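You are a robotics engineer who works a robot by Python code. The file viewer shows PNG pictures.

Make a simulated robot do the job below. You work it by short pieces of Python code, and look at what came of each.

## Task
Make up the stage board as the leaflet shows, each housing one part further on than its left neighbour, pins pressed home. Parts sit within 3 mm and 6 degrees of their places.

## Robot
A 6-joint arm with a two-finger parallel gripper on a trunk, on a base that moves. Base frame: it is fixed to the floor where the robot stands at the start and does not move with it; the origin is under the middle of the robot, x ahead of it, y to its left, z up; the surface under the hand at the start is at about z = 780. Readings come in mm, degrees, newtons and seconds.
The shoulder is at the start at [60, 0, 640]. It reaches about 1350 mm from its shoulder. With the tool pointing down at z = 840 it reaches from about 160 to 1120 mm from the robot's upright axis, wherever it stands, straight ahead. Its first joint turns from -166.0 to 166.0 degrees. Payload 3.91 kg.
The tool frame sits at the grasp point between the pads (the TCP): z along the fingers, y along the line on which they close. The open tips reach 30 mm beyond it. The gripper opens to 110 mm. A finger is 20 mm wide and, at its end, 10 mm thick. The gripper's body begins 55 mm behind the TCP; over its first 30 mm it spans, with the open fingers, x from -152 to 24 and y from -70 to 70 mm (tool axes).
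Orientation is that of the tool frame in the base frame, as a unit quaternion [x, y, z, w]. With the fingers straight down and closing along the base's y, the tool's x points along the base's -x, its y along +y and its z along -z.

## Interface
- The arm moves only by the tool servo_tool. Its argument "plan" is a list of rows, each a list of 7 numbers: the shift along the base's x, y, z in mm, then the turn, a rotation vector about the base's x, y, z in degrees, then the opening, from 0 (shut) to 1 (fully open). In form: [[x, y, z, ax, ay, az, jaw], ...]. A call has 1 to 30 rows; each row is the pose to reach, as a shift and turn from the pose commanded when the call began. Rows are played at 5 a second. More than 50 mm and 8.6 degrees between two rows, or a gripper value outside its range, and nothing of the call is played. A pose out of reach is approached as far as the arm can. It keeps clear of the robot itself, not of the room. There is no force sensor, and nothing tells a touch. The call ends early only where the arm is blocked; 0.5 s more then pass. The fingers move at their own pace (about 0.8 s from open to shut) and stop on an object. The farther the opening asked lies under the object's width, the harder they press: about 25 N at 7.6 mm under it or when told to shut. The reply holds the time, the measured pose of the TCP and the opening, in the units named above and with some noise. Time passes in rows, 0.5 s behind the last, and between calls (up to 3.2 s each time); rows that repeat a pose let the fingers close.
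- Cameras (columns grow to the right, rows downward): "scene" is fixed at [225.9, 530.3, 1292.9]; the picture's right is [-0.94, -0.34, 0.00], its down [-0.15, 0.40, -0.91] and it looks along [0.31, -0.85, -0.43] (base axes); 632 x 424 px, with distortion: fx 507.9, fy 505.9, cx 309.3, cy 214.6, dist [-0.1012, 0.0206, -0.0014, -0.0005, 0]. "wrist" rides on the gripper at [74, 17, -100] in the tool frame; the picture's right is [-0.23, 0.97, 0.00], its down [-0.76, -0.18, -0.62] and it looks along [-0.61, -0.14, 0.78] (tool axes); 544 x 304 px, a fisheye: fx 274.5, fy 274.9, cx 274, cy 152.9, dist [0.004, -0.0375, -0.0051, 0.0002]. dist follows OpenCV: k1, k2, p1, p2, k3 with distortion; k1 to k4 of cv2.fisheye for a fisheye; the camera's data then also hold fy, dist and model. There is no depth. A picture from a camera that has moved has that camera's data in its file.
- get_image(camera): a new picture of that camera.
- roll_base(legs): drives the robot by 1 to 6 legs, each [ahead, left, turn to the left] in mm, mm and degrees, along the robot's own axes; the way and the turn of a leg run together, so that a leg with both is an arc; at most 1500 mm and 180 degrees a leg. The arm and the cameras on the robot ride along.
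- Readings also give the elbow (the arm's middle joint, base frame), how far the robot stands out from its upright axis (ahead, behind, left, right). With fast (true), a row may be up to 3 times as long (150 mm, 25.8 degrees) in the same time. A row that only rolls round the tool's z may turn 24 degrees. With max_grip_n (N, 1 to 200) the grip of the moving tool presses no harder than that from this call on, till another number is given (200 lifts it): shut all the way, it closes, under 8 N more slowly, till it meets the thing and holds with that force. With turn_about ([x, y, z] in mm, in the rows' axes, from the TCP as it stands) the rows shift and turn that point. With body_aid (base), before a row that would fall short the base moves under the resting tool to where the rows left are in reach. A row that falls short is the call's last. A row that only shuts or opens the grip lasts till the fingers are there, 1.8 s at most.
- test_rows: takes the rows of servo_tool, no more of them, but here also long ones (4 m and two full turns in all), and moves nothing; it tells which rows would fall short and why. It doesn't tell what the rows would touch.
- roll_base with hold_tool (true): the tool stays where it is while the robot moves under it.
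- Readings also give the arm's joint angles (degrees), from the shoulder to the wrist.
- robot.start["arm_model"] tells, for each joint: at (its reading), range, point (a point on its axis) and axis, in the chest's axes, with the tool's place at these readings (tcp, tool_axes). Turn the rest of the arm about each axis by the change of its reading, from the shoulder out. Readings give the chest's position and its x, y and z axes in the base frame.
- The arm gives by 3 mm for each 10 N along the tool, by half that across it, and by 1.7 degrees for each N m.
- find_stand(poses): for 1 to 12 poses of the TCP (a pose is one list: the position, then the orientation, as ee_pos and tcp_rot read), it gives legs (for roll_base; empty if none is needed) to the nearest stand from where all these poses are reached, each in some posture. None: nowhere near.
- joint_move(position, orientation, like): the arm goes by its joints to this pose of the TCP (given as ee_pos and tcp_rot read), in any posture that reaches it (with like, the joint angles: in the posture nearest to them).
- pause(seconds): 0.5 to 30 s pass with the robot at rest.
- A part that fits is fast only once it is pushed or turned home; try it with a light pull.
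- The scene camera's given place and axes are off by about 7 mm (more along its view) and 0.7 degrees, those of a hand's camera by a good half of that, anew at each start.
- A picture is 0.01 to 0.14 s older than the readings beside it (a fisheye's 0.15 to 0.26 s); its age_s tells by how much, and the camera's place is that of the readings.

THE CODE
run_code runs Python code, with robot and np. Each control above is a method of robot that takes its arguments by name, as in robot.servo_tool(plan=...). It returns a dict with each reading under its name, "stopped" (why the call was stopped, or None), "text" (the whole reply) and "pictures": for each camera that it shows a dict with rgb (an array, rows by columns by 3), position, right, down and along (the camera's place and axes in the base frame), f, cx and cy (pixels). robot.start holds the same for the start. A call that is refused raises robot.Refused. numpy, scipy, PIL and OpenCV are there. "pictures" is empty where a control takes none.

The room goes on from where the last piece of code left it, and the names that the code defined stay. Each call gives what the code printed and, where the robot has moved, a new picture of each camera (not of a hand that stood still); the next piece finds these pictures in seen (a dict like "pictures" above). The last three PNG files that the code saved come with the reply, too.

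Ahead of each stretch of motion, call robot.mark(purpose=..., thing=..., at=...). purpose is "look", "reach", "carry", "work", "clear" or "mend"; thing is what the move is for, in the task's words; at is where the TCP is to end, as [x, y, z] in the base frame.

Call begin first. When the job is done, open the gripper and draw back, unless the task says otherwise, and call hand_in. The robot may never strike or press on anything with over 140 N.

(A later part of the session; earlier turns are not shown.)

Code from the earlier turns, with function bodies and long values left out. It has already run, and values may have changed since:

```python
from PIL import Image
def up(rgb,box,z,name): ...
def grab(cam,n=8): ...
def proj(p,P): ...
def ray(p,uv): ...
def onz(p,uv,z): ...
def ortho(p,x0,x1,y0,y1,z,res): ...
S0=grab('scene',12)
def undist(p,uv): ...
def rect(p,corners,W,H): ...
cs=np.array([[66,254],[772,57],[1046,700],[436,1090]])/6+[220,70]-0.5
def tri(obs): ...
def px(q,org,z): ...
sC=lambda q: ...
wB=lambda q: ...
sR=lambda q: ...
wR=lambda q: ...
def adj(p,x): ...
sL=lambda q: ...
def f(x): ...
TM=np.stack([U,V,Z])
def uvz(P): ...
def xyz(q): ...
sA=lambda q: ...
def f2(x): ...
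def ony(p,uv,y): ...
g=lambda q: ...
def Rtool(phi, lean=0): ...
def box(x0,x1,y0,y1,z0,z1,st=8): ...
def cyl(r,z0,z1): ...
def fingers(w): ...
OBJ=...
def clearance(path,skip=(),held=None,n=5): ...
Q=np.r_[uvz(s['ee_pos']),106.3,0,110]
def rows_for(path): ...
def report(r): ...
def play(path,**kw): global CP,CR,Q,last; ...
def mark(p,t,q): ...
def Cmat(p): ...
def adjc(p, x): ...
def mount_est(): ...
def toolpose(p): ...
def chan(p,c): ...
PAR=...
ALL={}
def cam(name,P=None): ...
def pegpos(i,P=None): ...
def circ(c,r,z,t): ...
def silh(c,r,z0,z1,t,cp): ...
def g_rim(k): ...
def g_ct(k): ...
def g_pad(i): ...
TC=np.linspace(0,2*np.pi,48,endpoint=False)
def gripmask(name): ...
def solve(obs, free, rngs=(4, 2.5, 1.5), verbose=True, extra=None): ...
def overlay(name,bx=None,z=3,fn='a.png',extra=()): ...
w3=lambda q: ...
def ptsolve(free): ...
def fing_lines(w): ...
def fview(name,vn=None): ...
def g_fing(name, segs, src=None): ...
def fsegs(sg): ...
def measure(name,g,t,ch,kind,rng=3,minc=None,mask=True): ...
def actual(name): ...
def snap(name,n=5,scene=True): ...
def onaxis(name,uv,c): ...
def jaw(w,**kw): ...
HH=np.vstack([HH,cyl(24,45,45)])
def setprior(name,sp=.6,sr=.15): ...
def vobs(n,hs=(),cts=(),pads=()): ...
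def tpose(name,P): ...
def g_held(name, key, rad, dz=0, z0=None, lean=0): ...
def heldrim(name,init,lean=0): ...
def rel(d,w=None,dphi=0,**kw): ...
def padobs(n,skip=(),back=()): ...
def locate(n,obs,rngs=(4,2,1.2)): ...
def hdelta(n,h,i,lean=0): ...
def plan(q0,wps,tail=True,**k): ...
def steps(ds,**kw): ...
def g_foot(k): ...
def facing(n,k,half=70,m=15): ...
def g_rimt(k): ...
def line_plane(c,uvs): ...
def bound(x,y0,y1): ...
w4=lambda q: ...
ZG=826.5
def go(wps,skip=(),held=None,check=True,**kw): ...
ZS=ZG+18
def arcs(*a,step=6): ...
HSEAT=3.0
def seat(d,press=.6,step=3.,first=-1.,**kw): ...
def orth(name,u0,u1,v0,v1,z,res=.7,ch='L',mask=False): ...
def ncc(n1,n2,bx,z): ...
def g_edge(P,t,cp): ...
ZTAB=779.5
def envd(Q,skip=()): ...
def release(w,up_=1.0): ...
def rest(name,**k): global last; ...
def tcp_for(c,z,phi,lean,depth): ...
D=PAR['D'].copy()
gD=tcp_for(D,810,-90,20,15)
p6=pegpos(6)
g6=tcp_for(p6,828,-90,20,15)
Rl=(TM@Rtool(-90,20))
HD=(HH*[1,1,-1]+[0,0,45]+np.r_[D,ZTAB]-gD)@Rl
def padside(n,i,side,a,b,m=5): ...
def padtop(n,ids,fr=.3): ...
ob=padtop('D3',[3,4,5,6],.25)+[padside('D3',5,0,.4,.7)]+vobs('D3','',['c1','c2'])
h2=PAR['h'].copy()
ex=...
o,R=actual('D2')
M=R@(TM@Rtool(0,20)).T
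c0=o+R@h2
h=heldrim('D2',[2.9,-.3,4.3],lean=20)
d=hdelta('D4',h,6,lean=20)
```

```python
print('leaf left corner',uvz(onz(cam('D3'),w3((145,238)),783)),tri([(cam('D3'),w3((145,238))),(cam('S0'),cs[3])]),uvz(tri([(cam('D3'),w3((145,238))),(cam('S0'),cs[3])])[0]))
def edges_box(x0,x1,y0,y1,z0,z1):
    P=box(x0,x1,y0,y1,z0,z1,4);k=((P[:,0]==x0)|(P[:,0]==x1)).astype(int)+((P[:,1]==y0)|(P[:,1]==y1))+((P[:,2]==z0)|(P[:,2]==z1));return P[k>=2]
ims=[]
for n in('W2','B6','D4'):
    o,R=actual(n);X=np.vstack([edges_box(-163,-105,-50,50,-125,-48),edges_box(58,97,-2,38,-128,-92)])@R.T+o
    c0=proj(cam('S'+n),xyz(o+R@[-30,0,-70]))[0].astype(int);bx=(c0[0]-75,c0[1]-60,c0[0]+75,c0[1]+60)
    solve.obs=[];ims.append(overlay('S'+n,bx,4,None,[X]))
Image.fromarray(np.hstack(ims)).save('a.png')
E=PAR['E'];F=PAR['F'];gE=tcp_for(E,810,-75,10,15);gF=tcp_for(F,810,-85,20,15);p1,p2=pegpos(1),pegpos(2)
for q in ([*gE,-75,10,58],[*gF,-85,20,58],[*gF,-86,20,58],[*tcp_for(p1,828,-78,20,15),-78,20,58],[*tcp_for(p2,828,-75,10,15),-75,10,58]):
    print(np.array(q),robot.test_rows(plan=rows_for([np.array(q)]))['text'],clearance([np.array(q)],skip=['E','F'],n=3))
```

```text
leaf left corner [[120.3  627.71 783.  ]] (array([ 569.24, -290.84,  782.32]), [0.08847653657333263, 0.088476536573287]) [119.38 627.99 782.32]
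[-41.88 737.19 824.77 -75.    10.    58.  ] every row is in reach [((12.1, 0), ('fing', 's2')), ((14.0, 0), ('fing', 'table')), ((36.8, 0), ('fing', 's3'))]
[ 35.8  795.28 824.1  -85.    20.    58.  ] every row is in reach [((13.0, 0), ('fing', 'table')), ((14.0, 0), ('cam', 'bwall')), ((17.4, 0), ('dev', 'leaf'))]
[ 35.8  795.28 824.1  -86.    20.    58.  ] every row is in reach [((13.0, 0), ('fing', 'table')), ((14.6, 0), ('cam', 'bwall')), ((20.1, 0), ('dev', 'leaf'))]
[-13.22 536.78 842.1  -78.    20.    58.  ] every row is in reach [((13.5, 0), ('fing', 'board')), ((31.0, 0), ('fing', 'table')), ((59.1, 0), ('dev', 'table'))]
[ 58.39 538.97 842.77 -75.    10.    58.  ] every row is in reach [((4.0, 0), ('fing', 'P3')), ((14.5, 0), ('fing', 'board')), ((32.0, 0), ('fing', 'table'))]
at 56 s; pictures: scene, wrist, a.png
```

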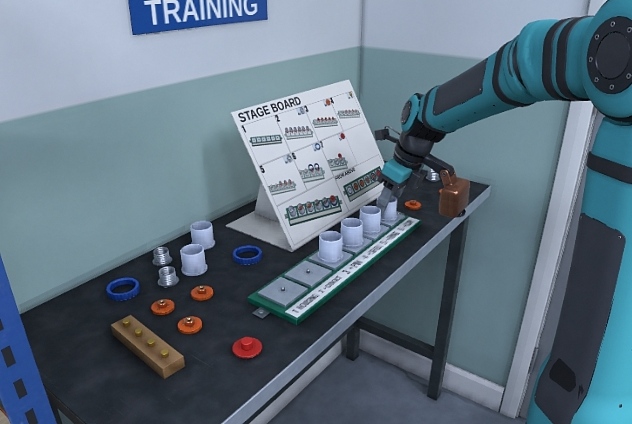

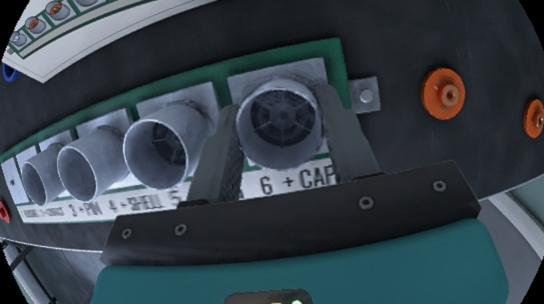

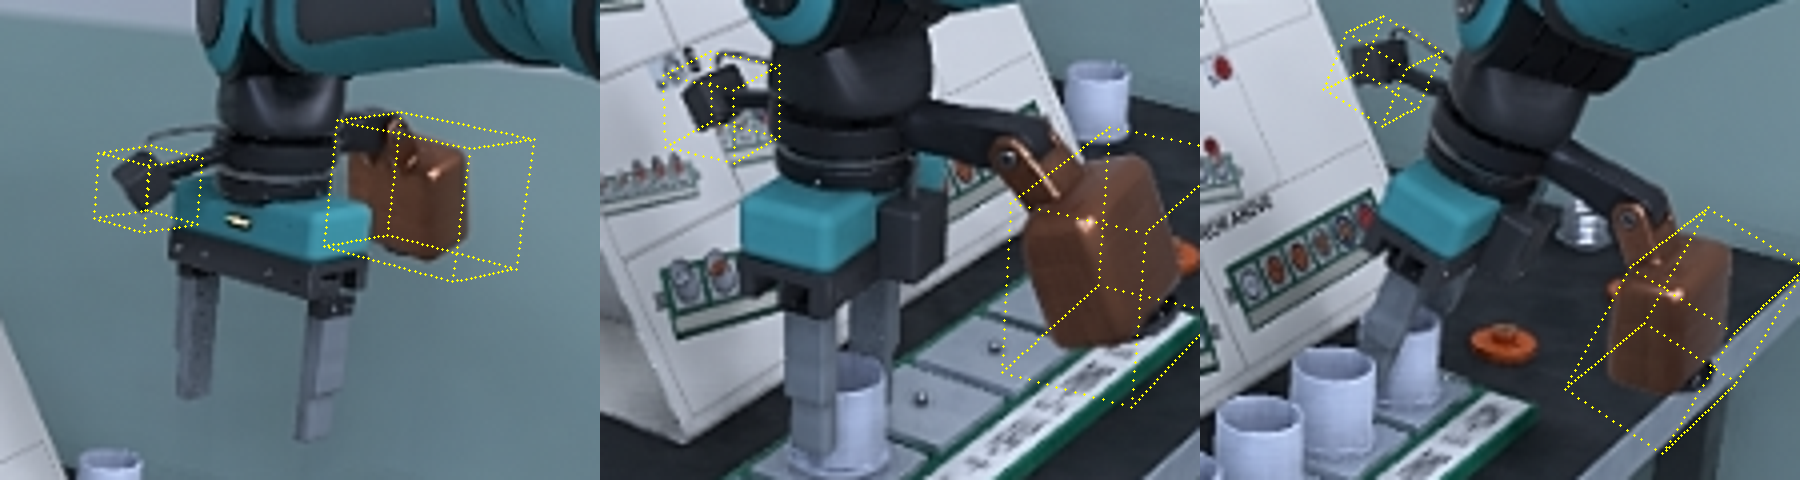

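```python
OBJ['P6']=(*p6,22,841)
for k,uv,z in [('s2',sL((668,682)),805),('s3',sL((643,603)),805),('r1',sL((989,610)),790),('r2',sL((490,745)),790),('cap',sL((989,990)),783)]:
    OBJ[k]=(*uvz(onz(cam('S0'),uv,z))[0,:2],*OBJ[k][2:]);print(k,OBJ[k])
mark('clear','housing',[*g6[:2],897]);steps([[0,0,1,36],[0,0,1,55]])
OFF=np.array([-1.8,-2,1.9]);mark('reach','housing',gF)
W=[[*(Q[:2]+OFF[:2]),900,-90,20,55],[15,545,900,-78,20,58],[15,690,890,-82,20,58],[30,765,876,-84,20,58]]
pa=plan(Q,[np.r_[np.array(w[:3])-OFF,w[3:]] for w in W],vend=8);print(clearance(pa[3:]+np.r_[OFF,0,0,0],n=4));t=robot.test_rows(plan=rows_for(pa))['text'];print(t)
if t.startswith('every'):
    go(W,check=3,vend=8);snap('F1');setprior('F1');solve(vobs('F1','F')+vobs('F1','E'),['F','E'],rngs=(6,3,1.5));overlay('F1')
```

```text
s2 (np.float64(-102.38733729265212), np.float64(743.329169932068), 18, 808)
s3 (np.float64(-63.043098764339256), np.float64(811.1552308621307), 18, 808)
r1 (np.float64(52.40798696948336), np.float64(689.4256387230442), 30, 792)
r2 (np.float64(-171.91992773580586), np.float64(785.8864796955178), 30, 792)
cap (np.float64(-149.79062270185497), np.float64(500.62579656020586), 23, 796)
t 56.7 stopped None tcp [343.92 536.6  842.6 ] err [-3.22 -2.5   1.98] rot err [-0.24  0.14  0.1 ] w 54.7 q7 128.9
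[((11.1, 15), ('body', 'leaf')), ((26.5, 13), ('fing', 'E')), ((26.6, 15), ('fing', 'F')), ((27.4, 1), ('fing', 'P5'))]
every row is in reach
19 rows; clear [((5.1, 0), ('fing', 'P6')), ((9.6, 0), ('fing', 'P5')), ((11.1, 18), ('body', 'leaf'))]
t 60.9 stopped None tcp [ 31.67 768.17 875.5 ] err [-0.13  1.17  1.4 ] rot err [-0.3   0.35  0.11] w 57.8 q7 166.2
F1 cam-derived tcp [ 28.98 766.94 873.85] off [-2.82 -0.06 -0.25] rot [-0.25  0.17  0.03]
n 64 mad px 0.19353733609103196
  F [ 35.08 800.94] +- [0.07 0.07]
  E [-42.   740.99] +- [0.16 0.18]
at 61 s; pictures: scene, wrist, a.png
```

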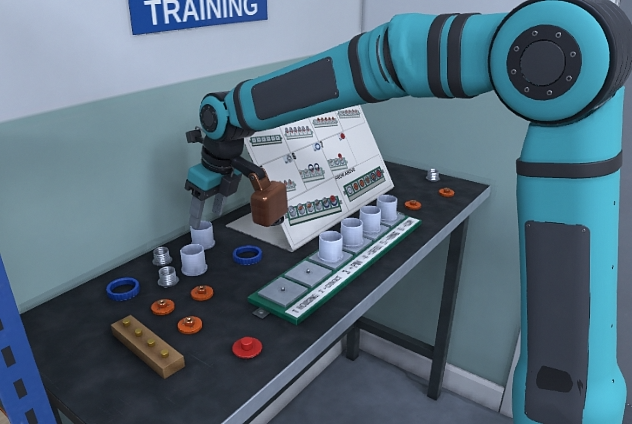

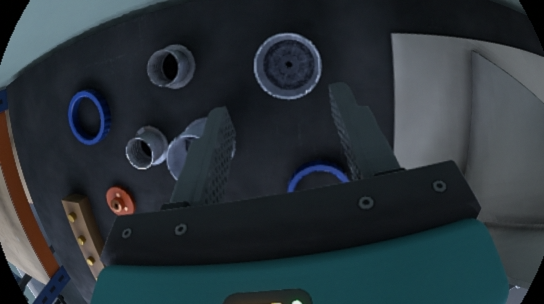

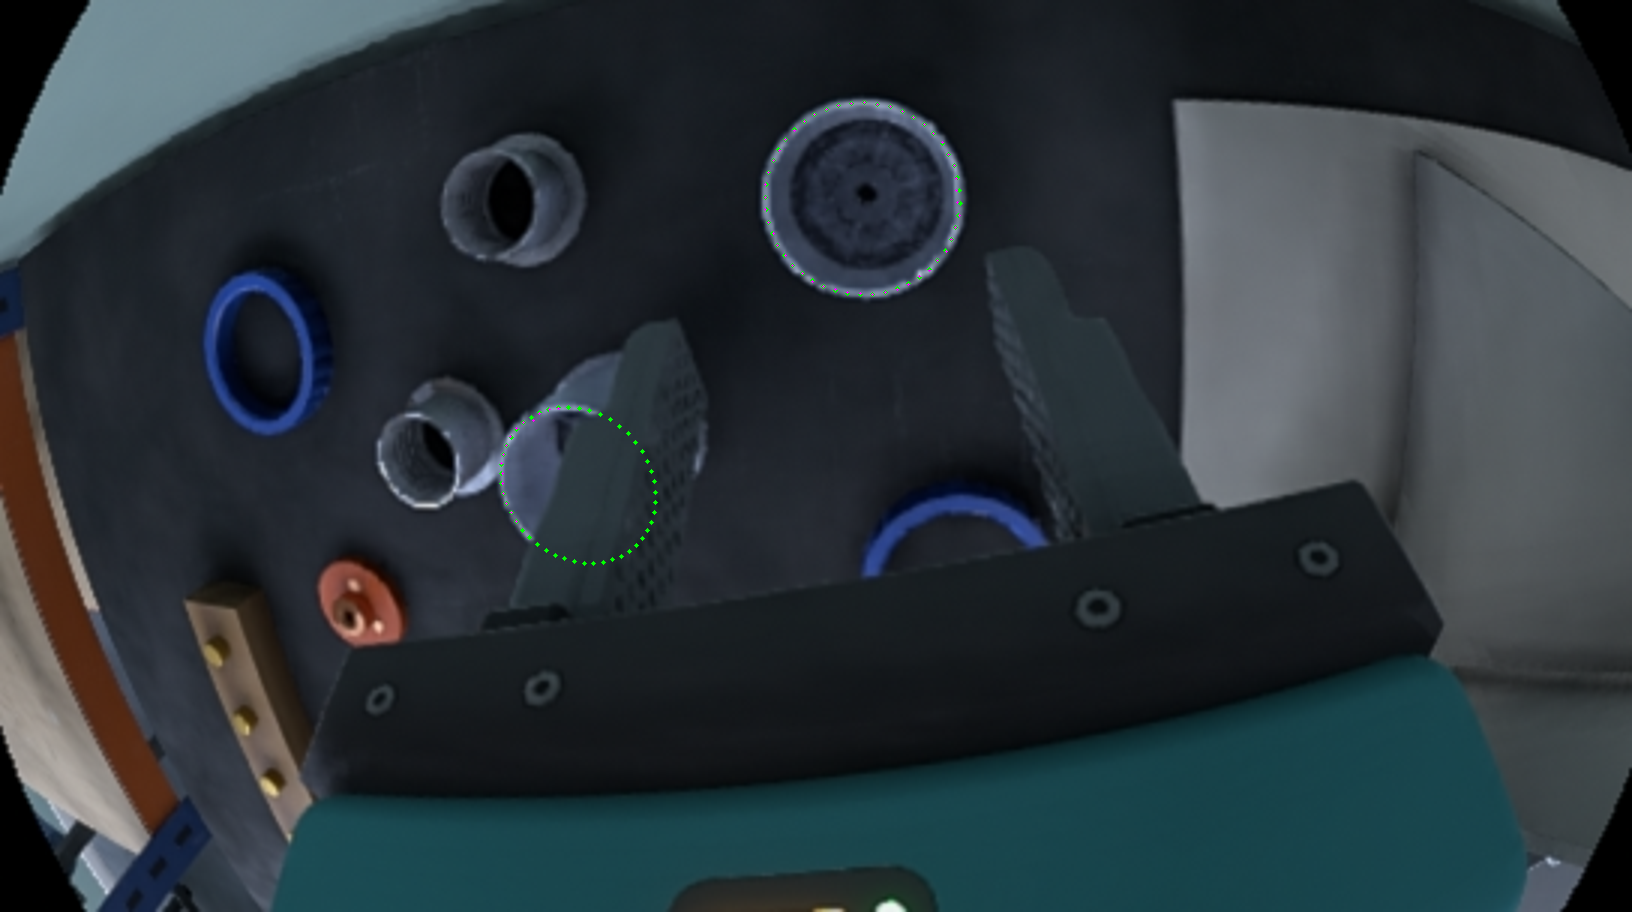

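```python
F=PAR['F'].copy();gF=tcp_for(F,810,-85,20,15);OFF=actual('F1')[0]-Q[:3]+[0,-.3,.6];print(OFF);OBJ['F']=(*F,22,823)
go([[gF[0]-1,gF[1]-12,858,-85,20,58],[*gF,-85,20,56]],skip=['F'],vend=8,tail=False);jaw(36);snap('F2',scene=False)
h=heldrim('F2',(TM@Rtool(-85,20)).T@(np.r_[F,822.2]-gF),lean=20)
del OBJ['F'];g2=tcp_for(p2,828,-78,20,15);mark('carry','housing',g2)
OFF=np.array([-1.5,-.8,2.2])
go([[*(gF+[-4,-8,55]),-85,20,36],[22,670,885,-82,20,36],[*(g2+[-8,25,42]),-78,20,36],[*(g2+[0,0,10]),-78,20,36]],held=HD,check=-1,vend=8,tail=False);rest('F3')
ob=vobs('F3',pads=[1])+padtop('F3',[2,3,4,5],.22)
locate('F3',ob);d=hdelta('F3',h,2,lean=20);overlay('F3')
print(np.abs(ALL['F3']['rgb'][95:140,250:310].astype(float)-ALL['F2']['rgb'][95:140,250:310]).mean());heldrim('F3',h,lean=20)
```

```text
[-1.47  0.26  1.17]
5 rows; clear [((8.9, 0), ('body', 'leaf')), ((13.0, 4), ('fing', 'table')), ((13.5, 4), ('cam', 'bwall'))]
t 62.4 stopped None tcp [ 34.96 793.61 825.7 ] err [-2.04 -1.97  2.78] rot err [-0.2  -0.03 -0.01] w 55.5 q7 167.2
t 63.0 stopped None tcp [ 34.76 793.97 825.6 ] err [-2.25 -1.61  2.68] rot err [-0.18 -0.14 -0.03] w 43.3 q7 167.3
F2 cam-derived tcp [ 33.65 795.03 824.66] off [-3.35 -0.55  1.74] rot [-0.2  -0.06  0.08]
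F2 held rim in tool [ 4.01 -0.19  4.93] n 41 mad 0.526800844581098
11 rows; clear [((9.9, 1), ('body', 'leaf')), ((10.5, 10), ('held', 'board')), ((12.9, 0), ('held', 'table'))]
t 65.6 stopped None tcp [ 57.88 533.9  851.6 ] err [-2.41 -3.36  1.7 ] rot err [ 0.01  0.2  -0.09] w 43.1 q7 149.3
F3 cam-derived tcp [ 56.19 535.23 852.76] off [-4.09 -2.04  2.87] rot [-0.01  0.1  -0.02]
F3 n 67 mad 0.19 tcp [ 58.03 534.24 853.38] off [-2.26 -3.03  3.49] vs read [0.28 0.27 1.58] rot [-0.04  0.1  -0.18]
delta [  1.07   1.97 -12.55]
3.6312345679012346
F3 held rim in tool [ 4.93 -0.44  3.37] n 36 mad 0.4147874221657963
at 66 s; pictures: scene, wrist, a.png
```

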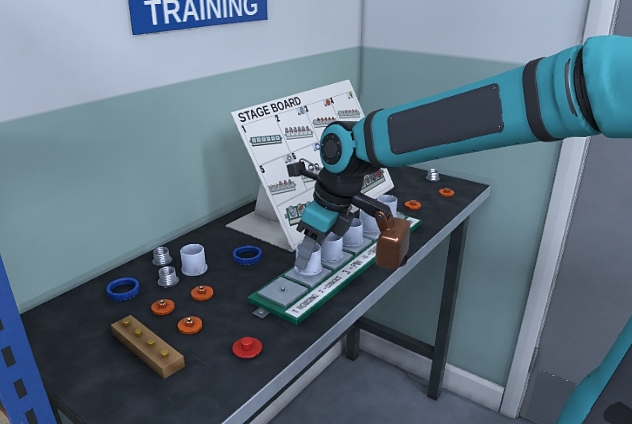

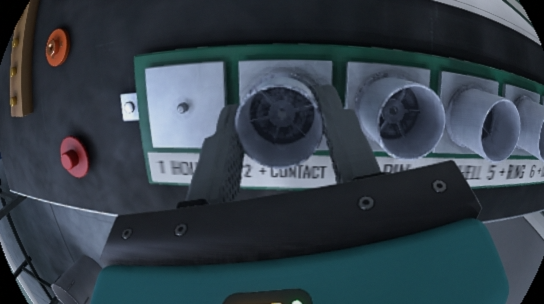

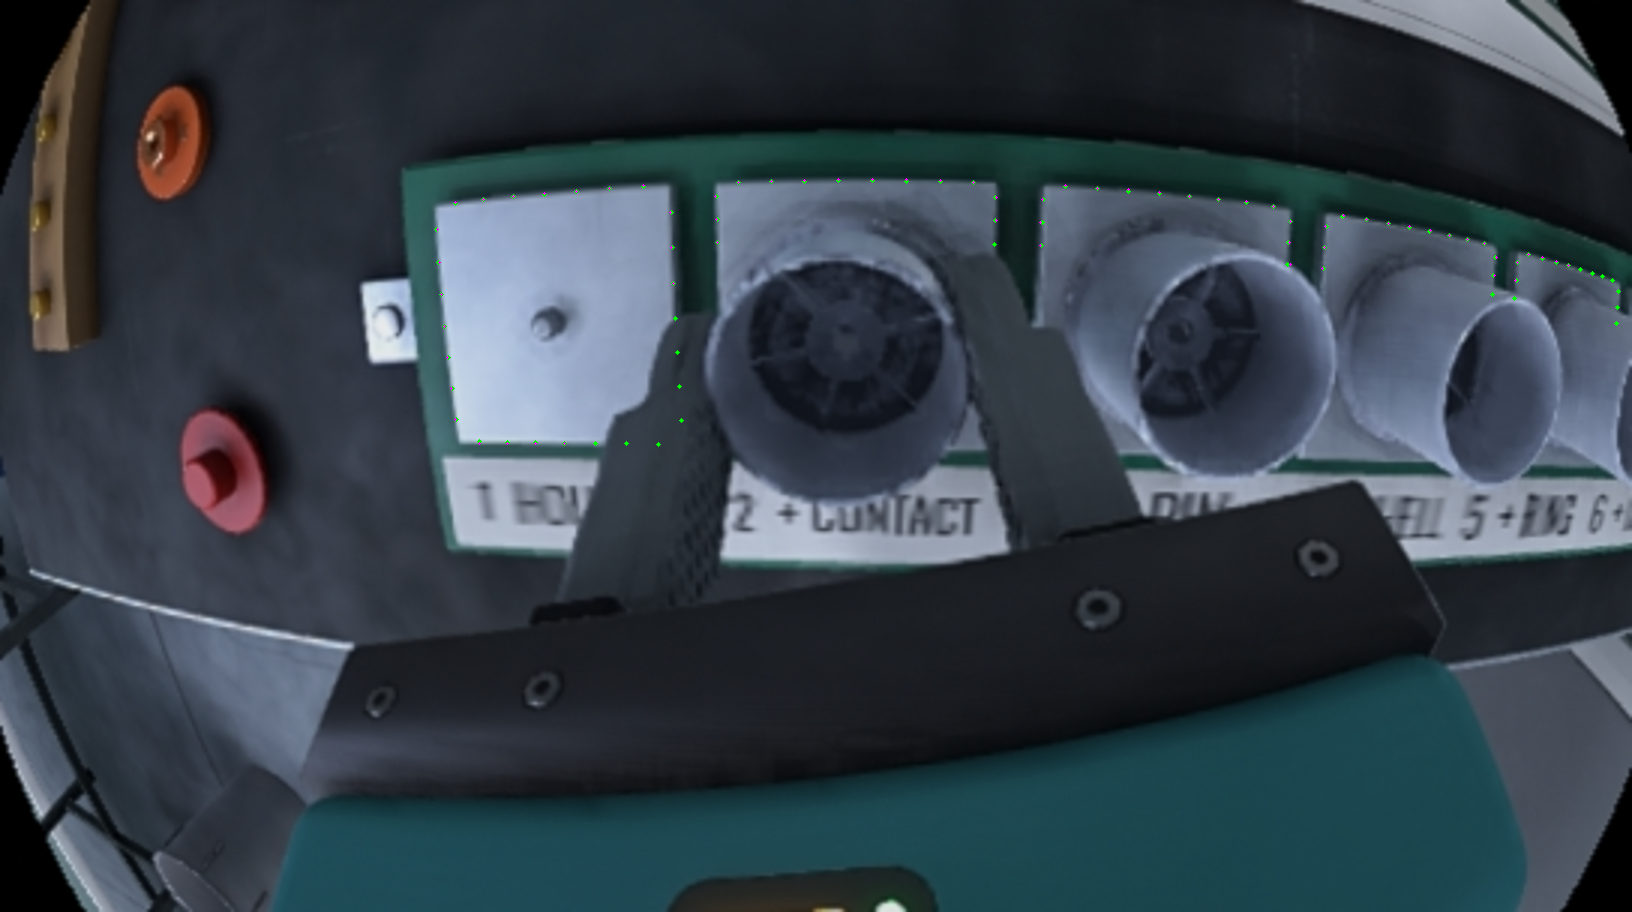

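```python
seat(d+[0,-.2,HSEAT],press=1.5,step=2.6);snap('F4');locate('F4',vobs('F4',pads=[1])+padtop('F4',[2,3,4,5],.22));d=hdelta('F4',h,2,lean=20)
up(ALL['F4']['rgb'],(225,60,460,180),7,'a.png')
```

```text
t 67.3 stopped None tcp [ 59.22 536.8  843.5 ] err [-2.13 -2.25  4.66] rot err [0.04 0.05 0.12] w 43.1 q7 149.2
F4 cam-derived tcp [ 57.74 538.3  843.54] off [-3.61 -0.74  4.69] rot [ 0.02  0.03 -0.02]
F4 n 66 mad 0.36 tcp [ 58.92 536.6  844.15] off [-2.43 -2.44  5.31] vs read [-0.3  -0.2   0.65] rot [-0.06  0.09 -0.18]
delta [ 0.16 -0.37 -3.32]
at 67 s; pictures: scene, wrist, a.png
```

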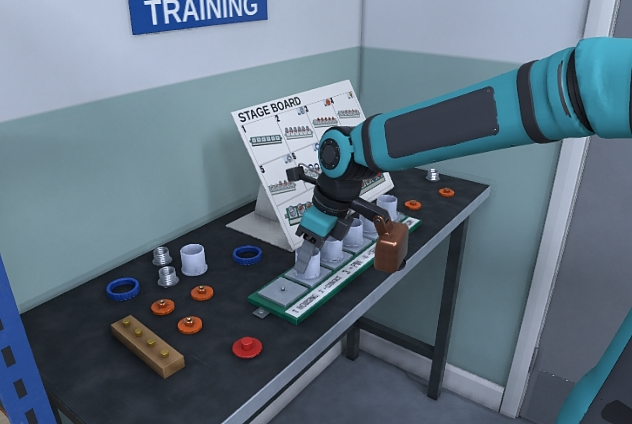

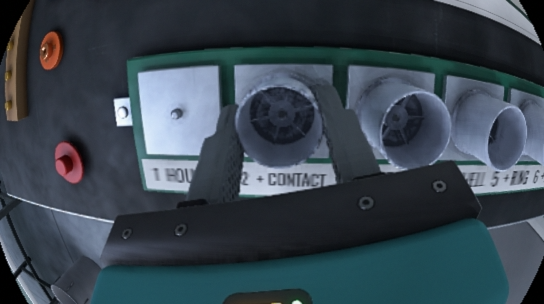

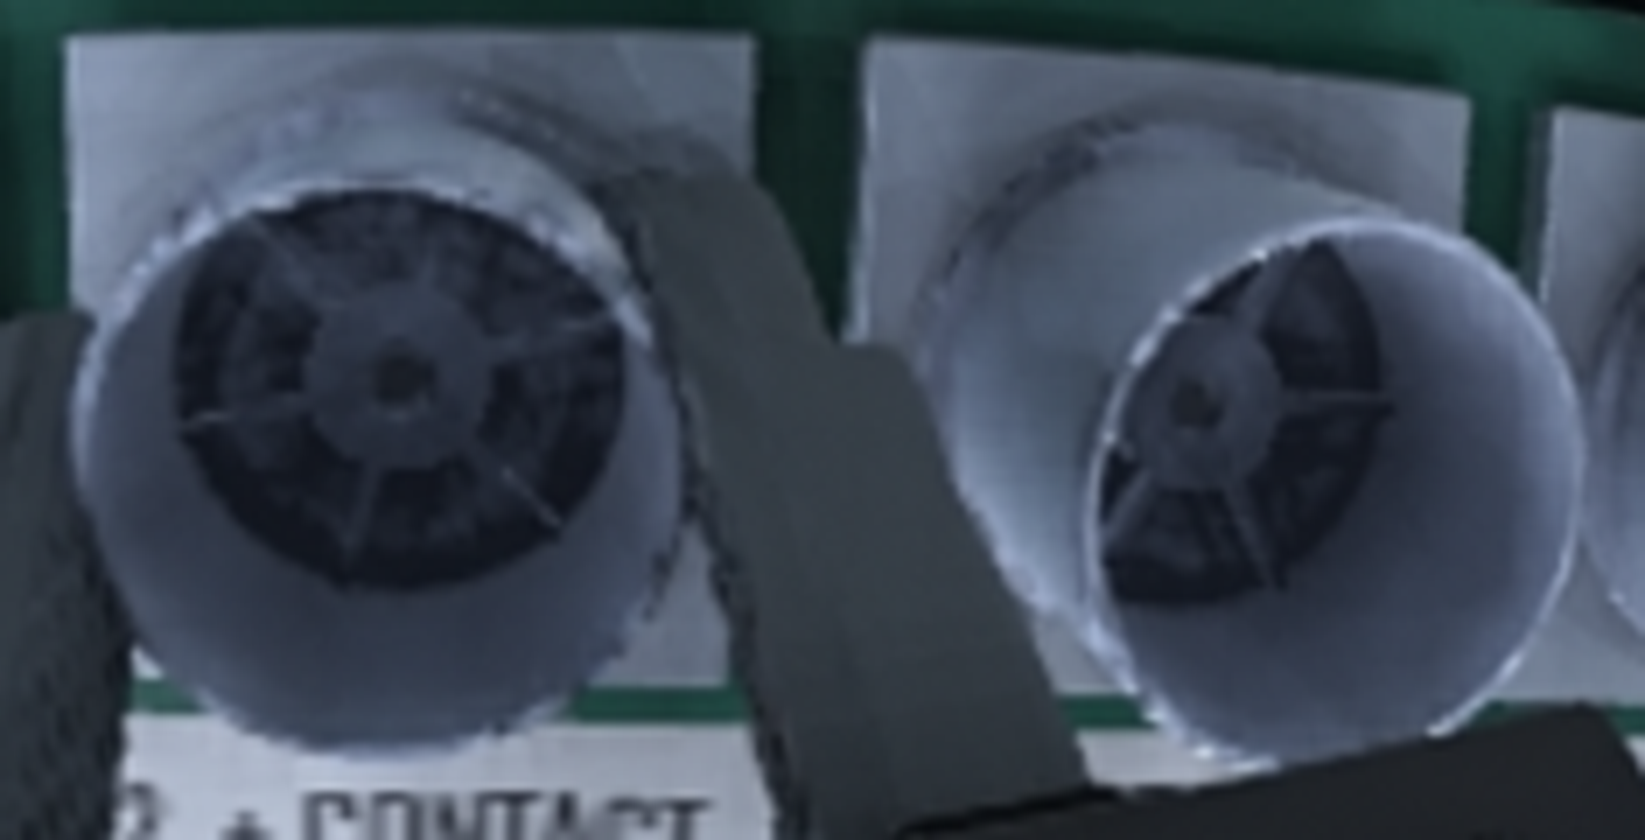

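```python
OBJ['P2']=(*p2,22,841)
mark('clear','housing',[*g2[:2],897]);steps([[0,0,1,36],[0,0,1,54]])
E=np.array([-42.3,740.5]);OFF=np.array([-2,-1,2]);mark('reach','housing',[*E,ZG])
go([[*(Q[:2]+OFF[:2]),895,-77,17,54],[-30,710,888,-66,0,57],[*E,880,-65,0,57],[*E,866,-65,0,57]],check=3,vend=8);snap('E1')
setprior('E1');solve(vobs('E1','E'),['E'],rngs=(6,3,1.5));E=PAR['E'].copy();OFF=actual('E1')[0]-Q[:3];print(OFF)
go([[*E,ZG,-65,0,56]],skip=['E'],vend=8,tail=False);jaw(36);snap('E2',scene=False);h=heldrim('E2',[0,0,4])
del OBJ['E'];mark('carry','housing',[*p1,ZS]);OFF=np.array([-2,-2.5,2.8])
go([[*E,ZG+42,-65,0,36],[*(p1+[-4,30]),ZG+42,-65,0,36],[*p1,ZS+10,-65,0,36]],held=HH,check=-1,vend=8,tail=False);rest('E3')
locate('E3',padtop('E3',[1,2,3,4],.25));d=hdelta('E3',h,1);overlay('E3');heldrim('E3',h);up(ALL['E1']['rgb'],(0,0,544,304),3,'b.png')
```

```text
t 68.4 stopped None tcp [ 57.71 538.75 842.3 ] err [-3.64 -0.29  2.46] rot err [-0.07  0.04  0.  ] w 54.0 q7 149.3
12 rows; clear [((4.1, 0), ('fing', 'P2')), ((6.3, 0), ('fing', 'P3')), ((14.6, 11), ('fing', 'E'))]
t 71.1 stopped None tcp [-40.83 739.98 864.7 ] err [-0.53 -1.52  0.7 ] rot err [-0.25  0.03  0.25] w 57.0 q7 156.8
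E1 cam-derived tcp [-42.71 740.31 865.59] off [-2.41 -1.19  1.59] rot [-0.3   0.04  0.25]
n 45 mad px 0.36057133702527583
  E [-41.94 738.71] +- [0.09 0.07]
[-1.47 -1.35  1.14]
4 rows; clear [((6.6, 2), ('fing', 's2')), ((17.0, 3), ('fing', 'table')), ((24.2, 0), ('cam', 'bwall'))]
t 72.3 stopped None tcp [-41.5  739.06 827.4 ] err [-1.03 -1.    2.04] rot err [-0.19  0.17  0.25] w 57.0 q7 156.7
t 73.3 stopped None tcp [-41.7  738.69 827.2 ] err [-1.23 -1.37  1.84] rot err [-0.3   0.13  0.25] w 43.0 q7 156.7
E2 cam-derived tcp [-42.25 738.44 828.83] off [-1.78 -1.62  3.47] rot [-0.35  0.16  0.21]
E2 held rim in tool [-0.27 -0.22  4.94] n 38 mad 0.21103728419663842
9 rows; clear [((12.5, 8), ('held', 'board')), ((13.7, 0), ('fing', 's2')), ((15.6, 0), ('held', 'table'))]
t 75.6 stopped None tcp [-13.58 544.89 854.  ] err [-1.3   0.59  2.3 ] rot err [-0.3   0.13  0.25] w 43.0 q7 154.2
E3 cam-derived tcp [-14.73 544.85 853.8 ] off [-2.44  0.55  2.1 ] rot [-0.25  0.16  0.23]
E3 n 50 mad 0.21 tcp [-13.61 545.36 854.55] off [-1.33  1.06  2.85] vs read [-0.03  0.47  0.45] rot [-0.25  0.09  0.15]
delta [ -0.51  -3.03 -12.04]
E3 held rim in tool [-0.22 -0.41  5.04] n 33 mad 0.3690872190556549
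at 76 s; pictures: scene, wrist, a.png, b.png
```

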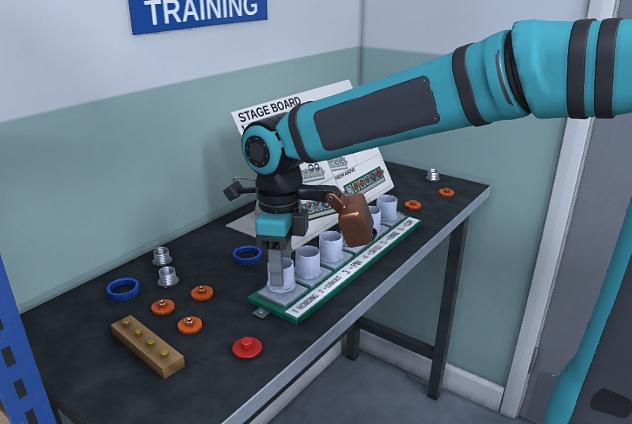

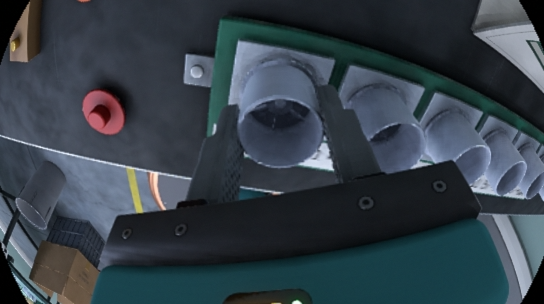

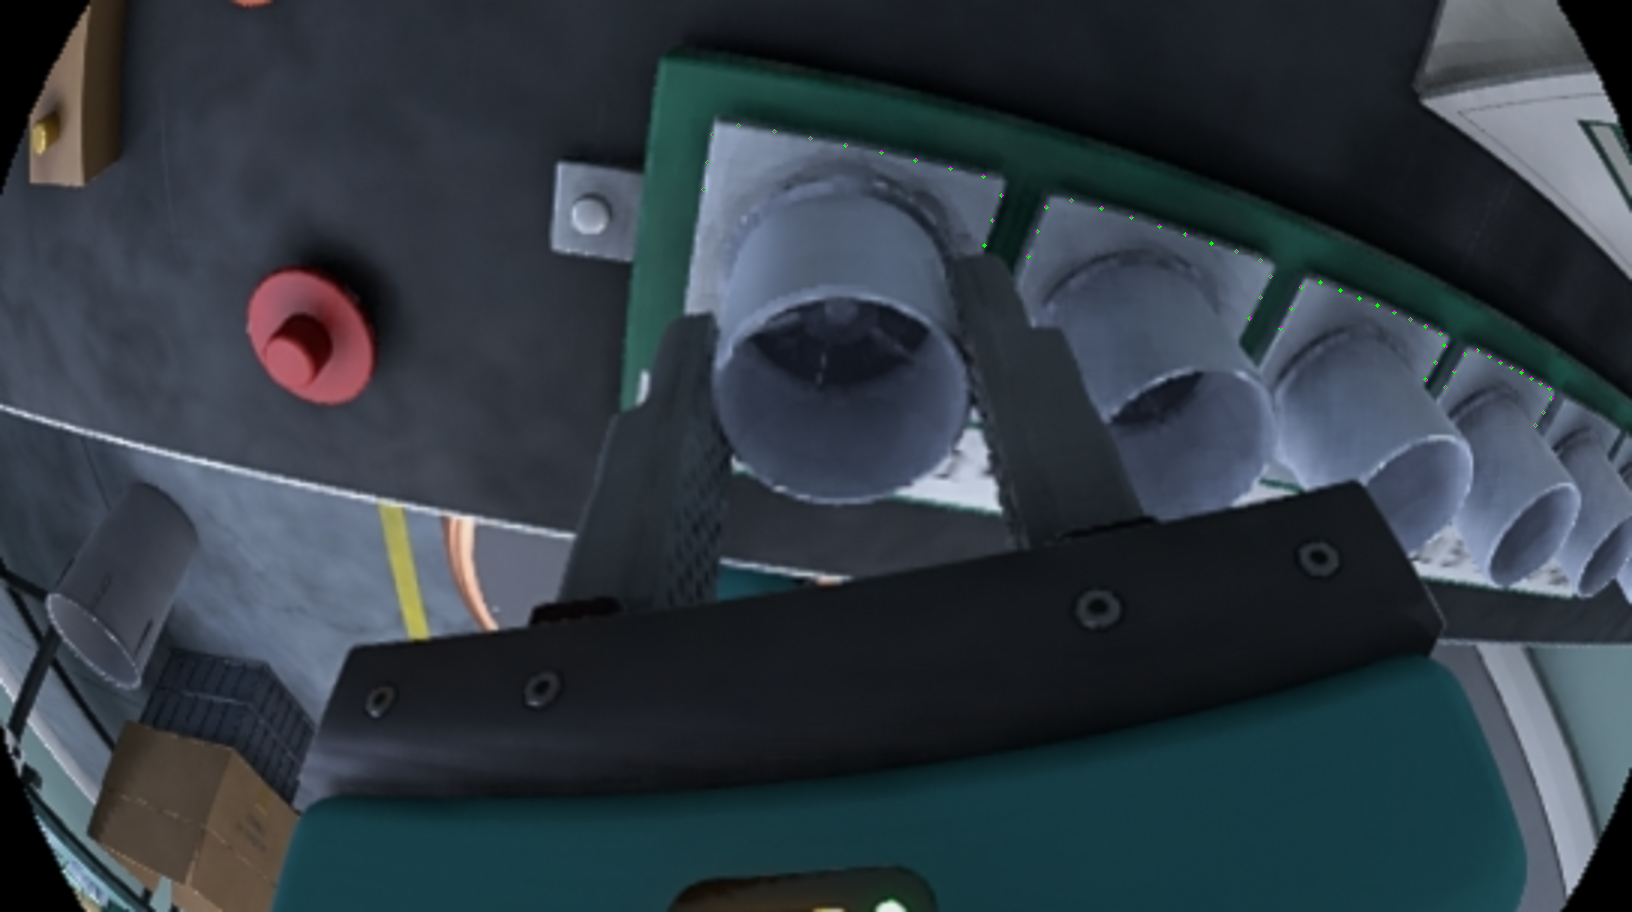

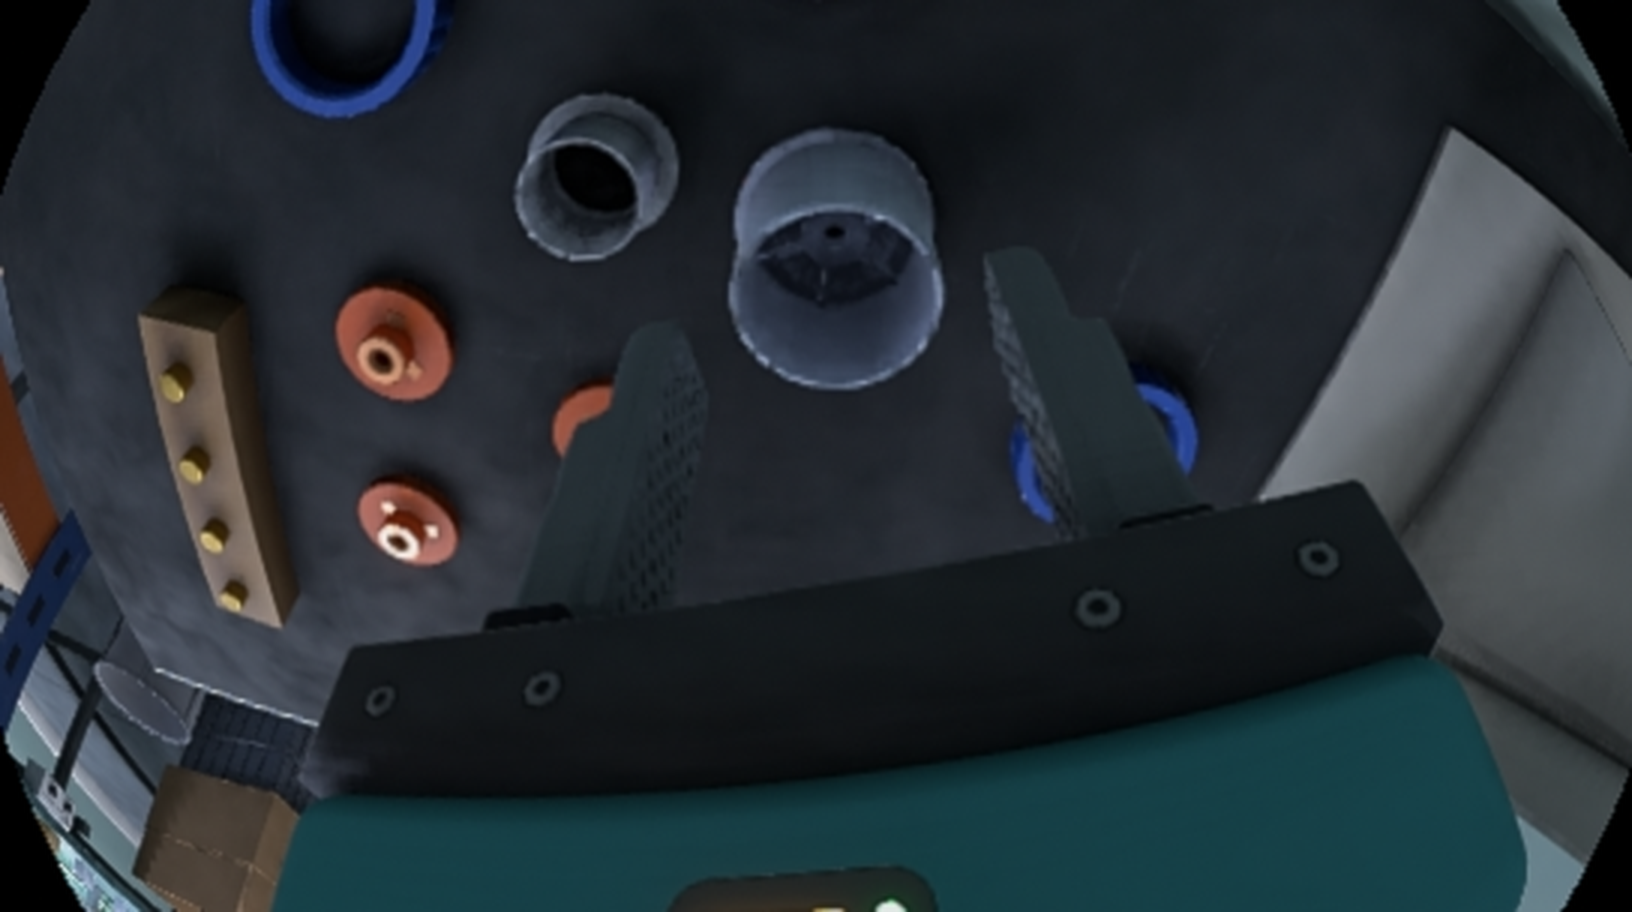

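```python
seat(d+[0,0,HSEAT],press=1.5,step=2.2,first=-.7);snap('E4');locate('E4',padtop('E4',[1,2,3,4],.25));d=hdelta('E4',h,1)
# measure the contact's shape from the close views
def g_circ(k,key): return lambda P,t,cp:circ(P[k],P[key][0],P['zt'][0]+P[key][1],t)
ims=[]
for n,k in [('A1','c2'),('D3','c1'),('D4','c1'),('B1','c1'),('E1','c4'),('F3','c5')]:
    c0=proj(cam(n),xyz(np.r_[PAR[k],786]))[0].astype(int);solve.obs=[]
    ex=[circ(PAR[k],r_,z_,TC[::2])[0] for r_,z_ in[(19,786.5),(6.5,793)]]
    ims.append(overlay(n,(c0[0]-30,c0[1]-30,c0[0]+30,c0[1]+30),9,None,ex))
Image.fromarray(np.vstack([np.hstack(ims[:3]),np.hstack(ims[3:])])).save('a.png')
up(S0['rgb'],(145,280,220,340),16,'b.png')
```

```text
t 77.6 stopped None tcp [-14.87 540.76 845.2 ] err [-2.08 -0.51  4.04] rot err [-0.3   0.13  0.25] w 43.0 q7 154.3
E4 cam-derived tcp [-14.74 539.88 843.25] off [-1.95 -1.39  2.09] rot [-0.29  0.13  0.13]
E4 n 52 mad 0.20 tcp [-14.45 541.31 845.14] off [-1.65  0.04  3.98] vs read [ 0.42  0.55 -0.06] rot [-0.24  0.05  0.14]
delta [ 0.29  1.02 -2.63]
at 78 s; pictures: scene, wrist, a.png, b.png
```

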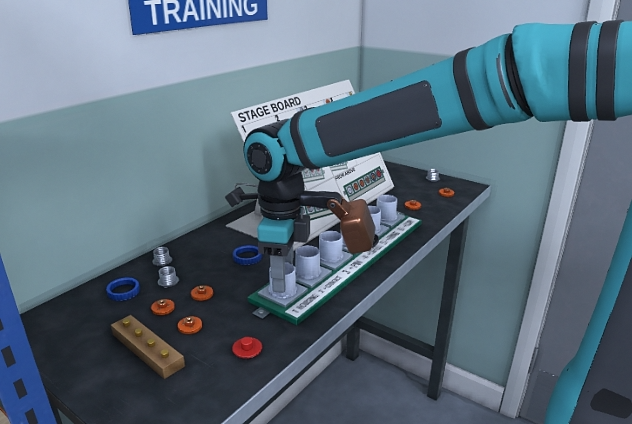

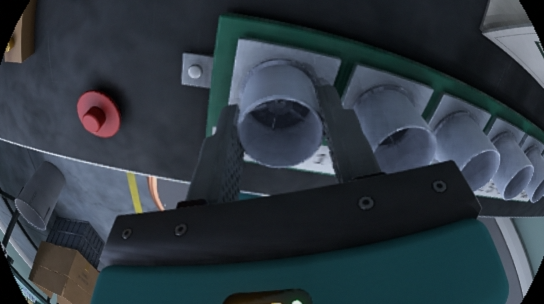

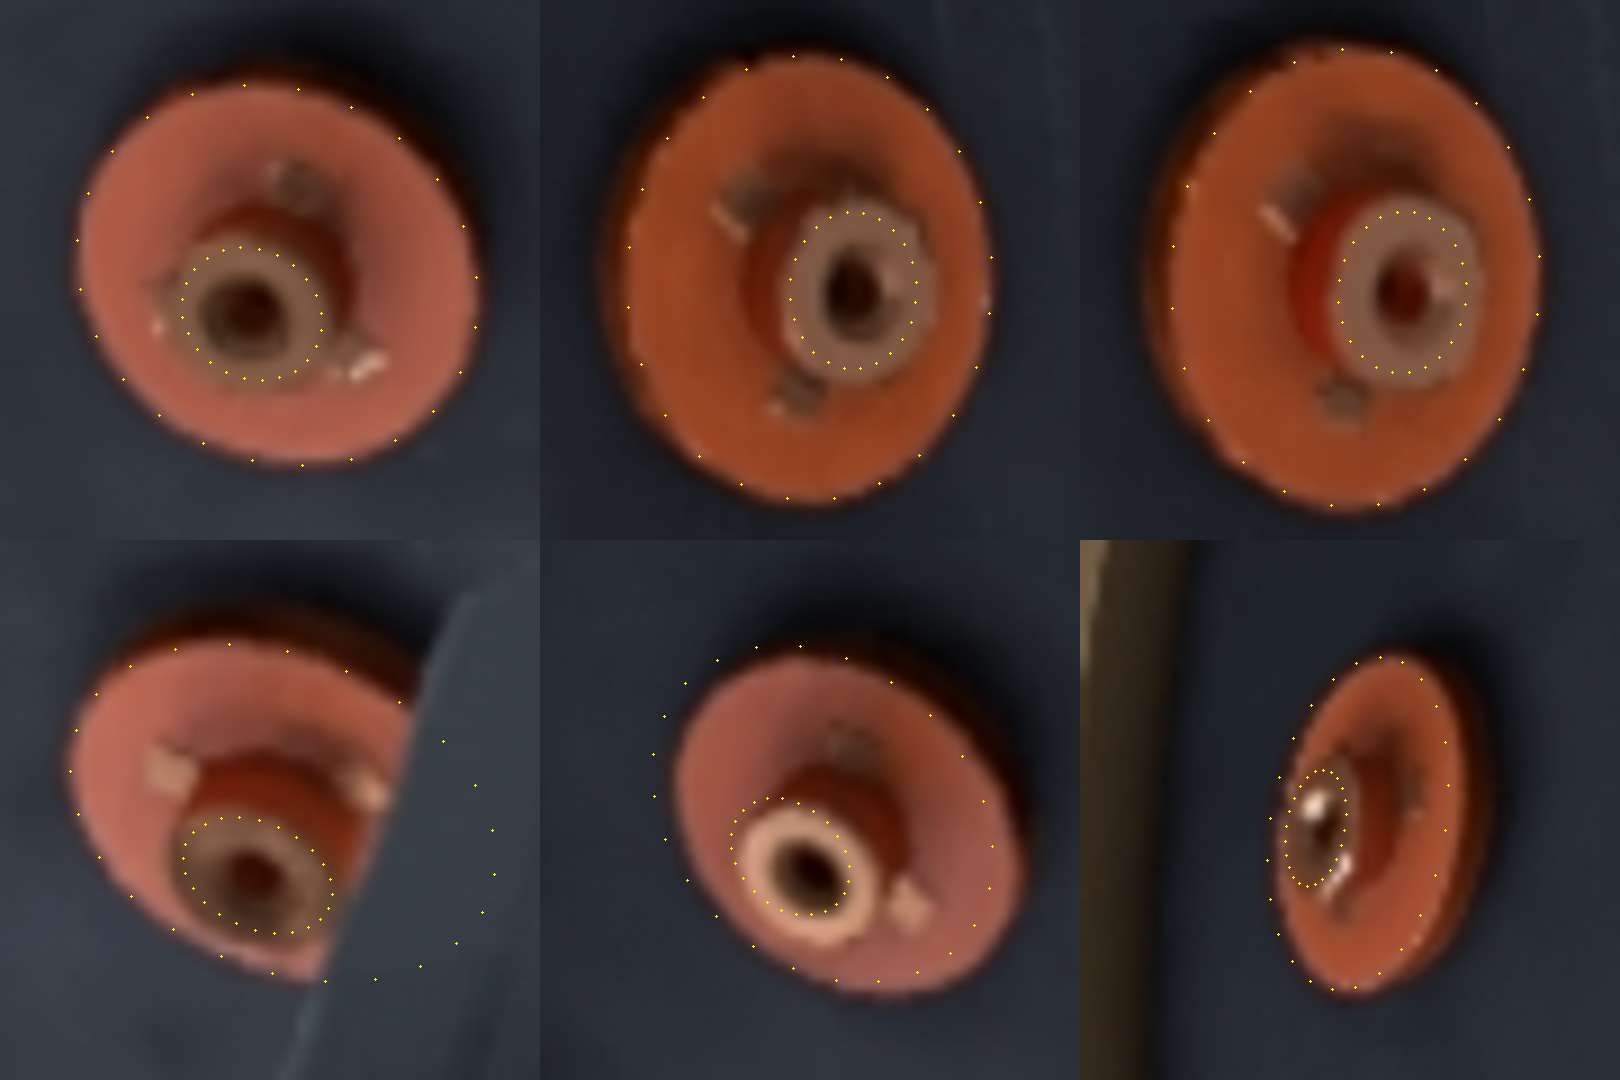

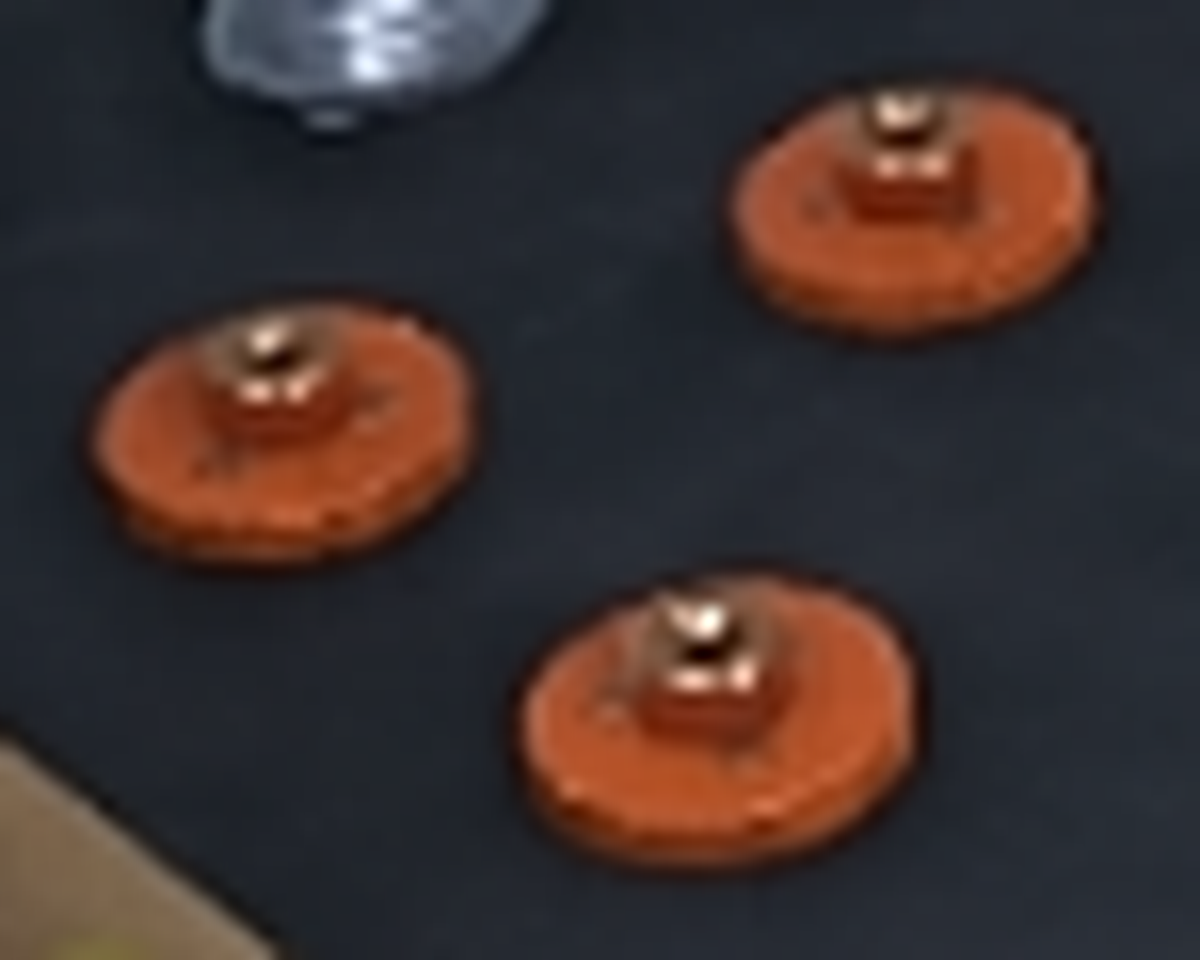

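```python
OBJ['P1']=(*p1,22,841)
PAR['ctop']=np.array([19.,5.0]);PAR['stem']=np.array([7.6,11.7])
for n in('E1','F1'):setprior(n,.8,.15)
ob=[(n,g_circ(k,'ctop'),TC,'R','out','boW') for n,k in [('A1','c2'),('A1','c1'),('D3','c1'),('D4','c1'),('B1','c1'),('W3','c2'),('C3','c1'),('W2','c2')]]
solve(ob,['ctop'],rngs=(2,1.5))
mark('clear','housing',[*p1,895]);steps([[0,0,1,36],[0,0,1,54]])
c=np.array([-91.,662]);OFF=np.array([-1.8,-1,2]);mark('reach','contact',[*c,817.5])
go([[*(Q[:2]+OFF[:2]),893,-65,0,54],[*(c+[12,-20]),880,-60,0,32],[*c,858,-60,0,28],[*c,842,-60,0,28]],check=3,vend=8,tail=False);rest('K1')
setprior('K1');solve([('K1',g_circ(k,'ctop'),TC,'R','out','boW') for k in('c3','c4','c5')],['c3','c4','c5'],rngs=(5,3,1.5))
overlay('K1');overlay('K1',(220,50,340,160),9,'b.png',[fview('K1')])
```

```text
n 335 mad px 0.23031268499035257
  ctop [19.12  4.97] +- [0.03 0.06]
t 78.3 stopped None tcp [-14.38 540.49 843.1 ] err [-1.58 -0.78  0.94] rot err [-0.3   0.13  0.25] w 54.0 q7 154.3
9 rows; clear [((4.1, 0), ('fing', 'P1')), ((11.9, 0), ('fing', 'P2')), ((18.0, 8), ('fing', 'c3'))]
t 80.5 stopped None tcp [-91.89 662.33 841.9 ] err [-2.69 -0.67  1.9 ] rot err [-0.2   0.17  0.08] w 28.1 q7 156.7
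K1 cam-derived tcp [-91.74 662.16 841.89] off [-2.54 -0.84  1.89] rot [-0.12  0.2   0.15]
n 130 mad px 0.4159268064990187
  c3 [-92.   663.75] +- [0.1  0.09]
  c4 [-160.76  685.34] +- [0.08 0.09]
  c5 [-165.57  611.92] +- [0.11 0.1 ]
at 81 s; pictures: scene, wrist, a.png, b.png
```

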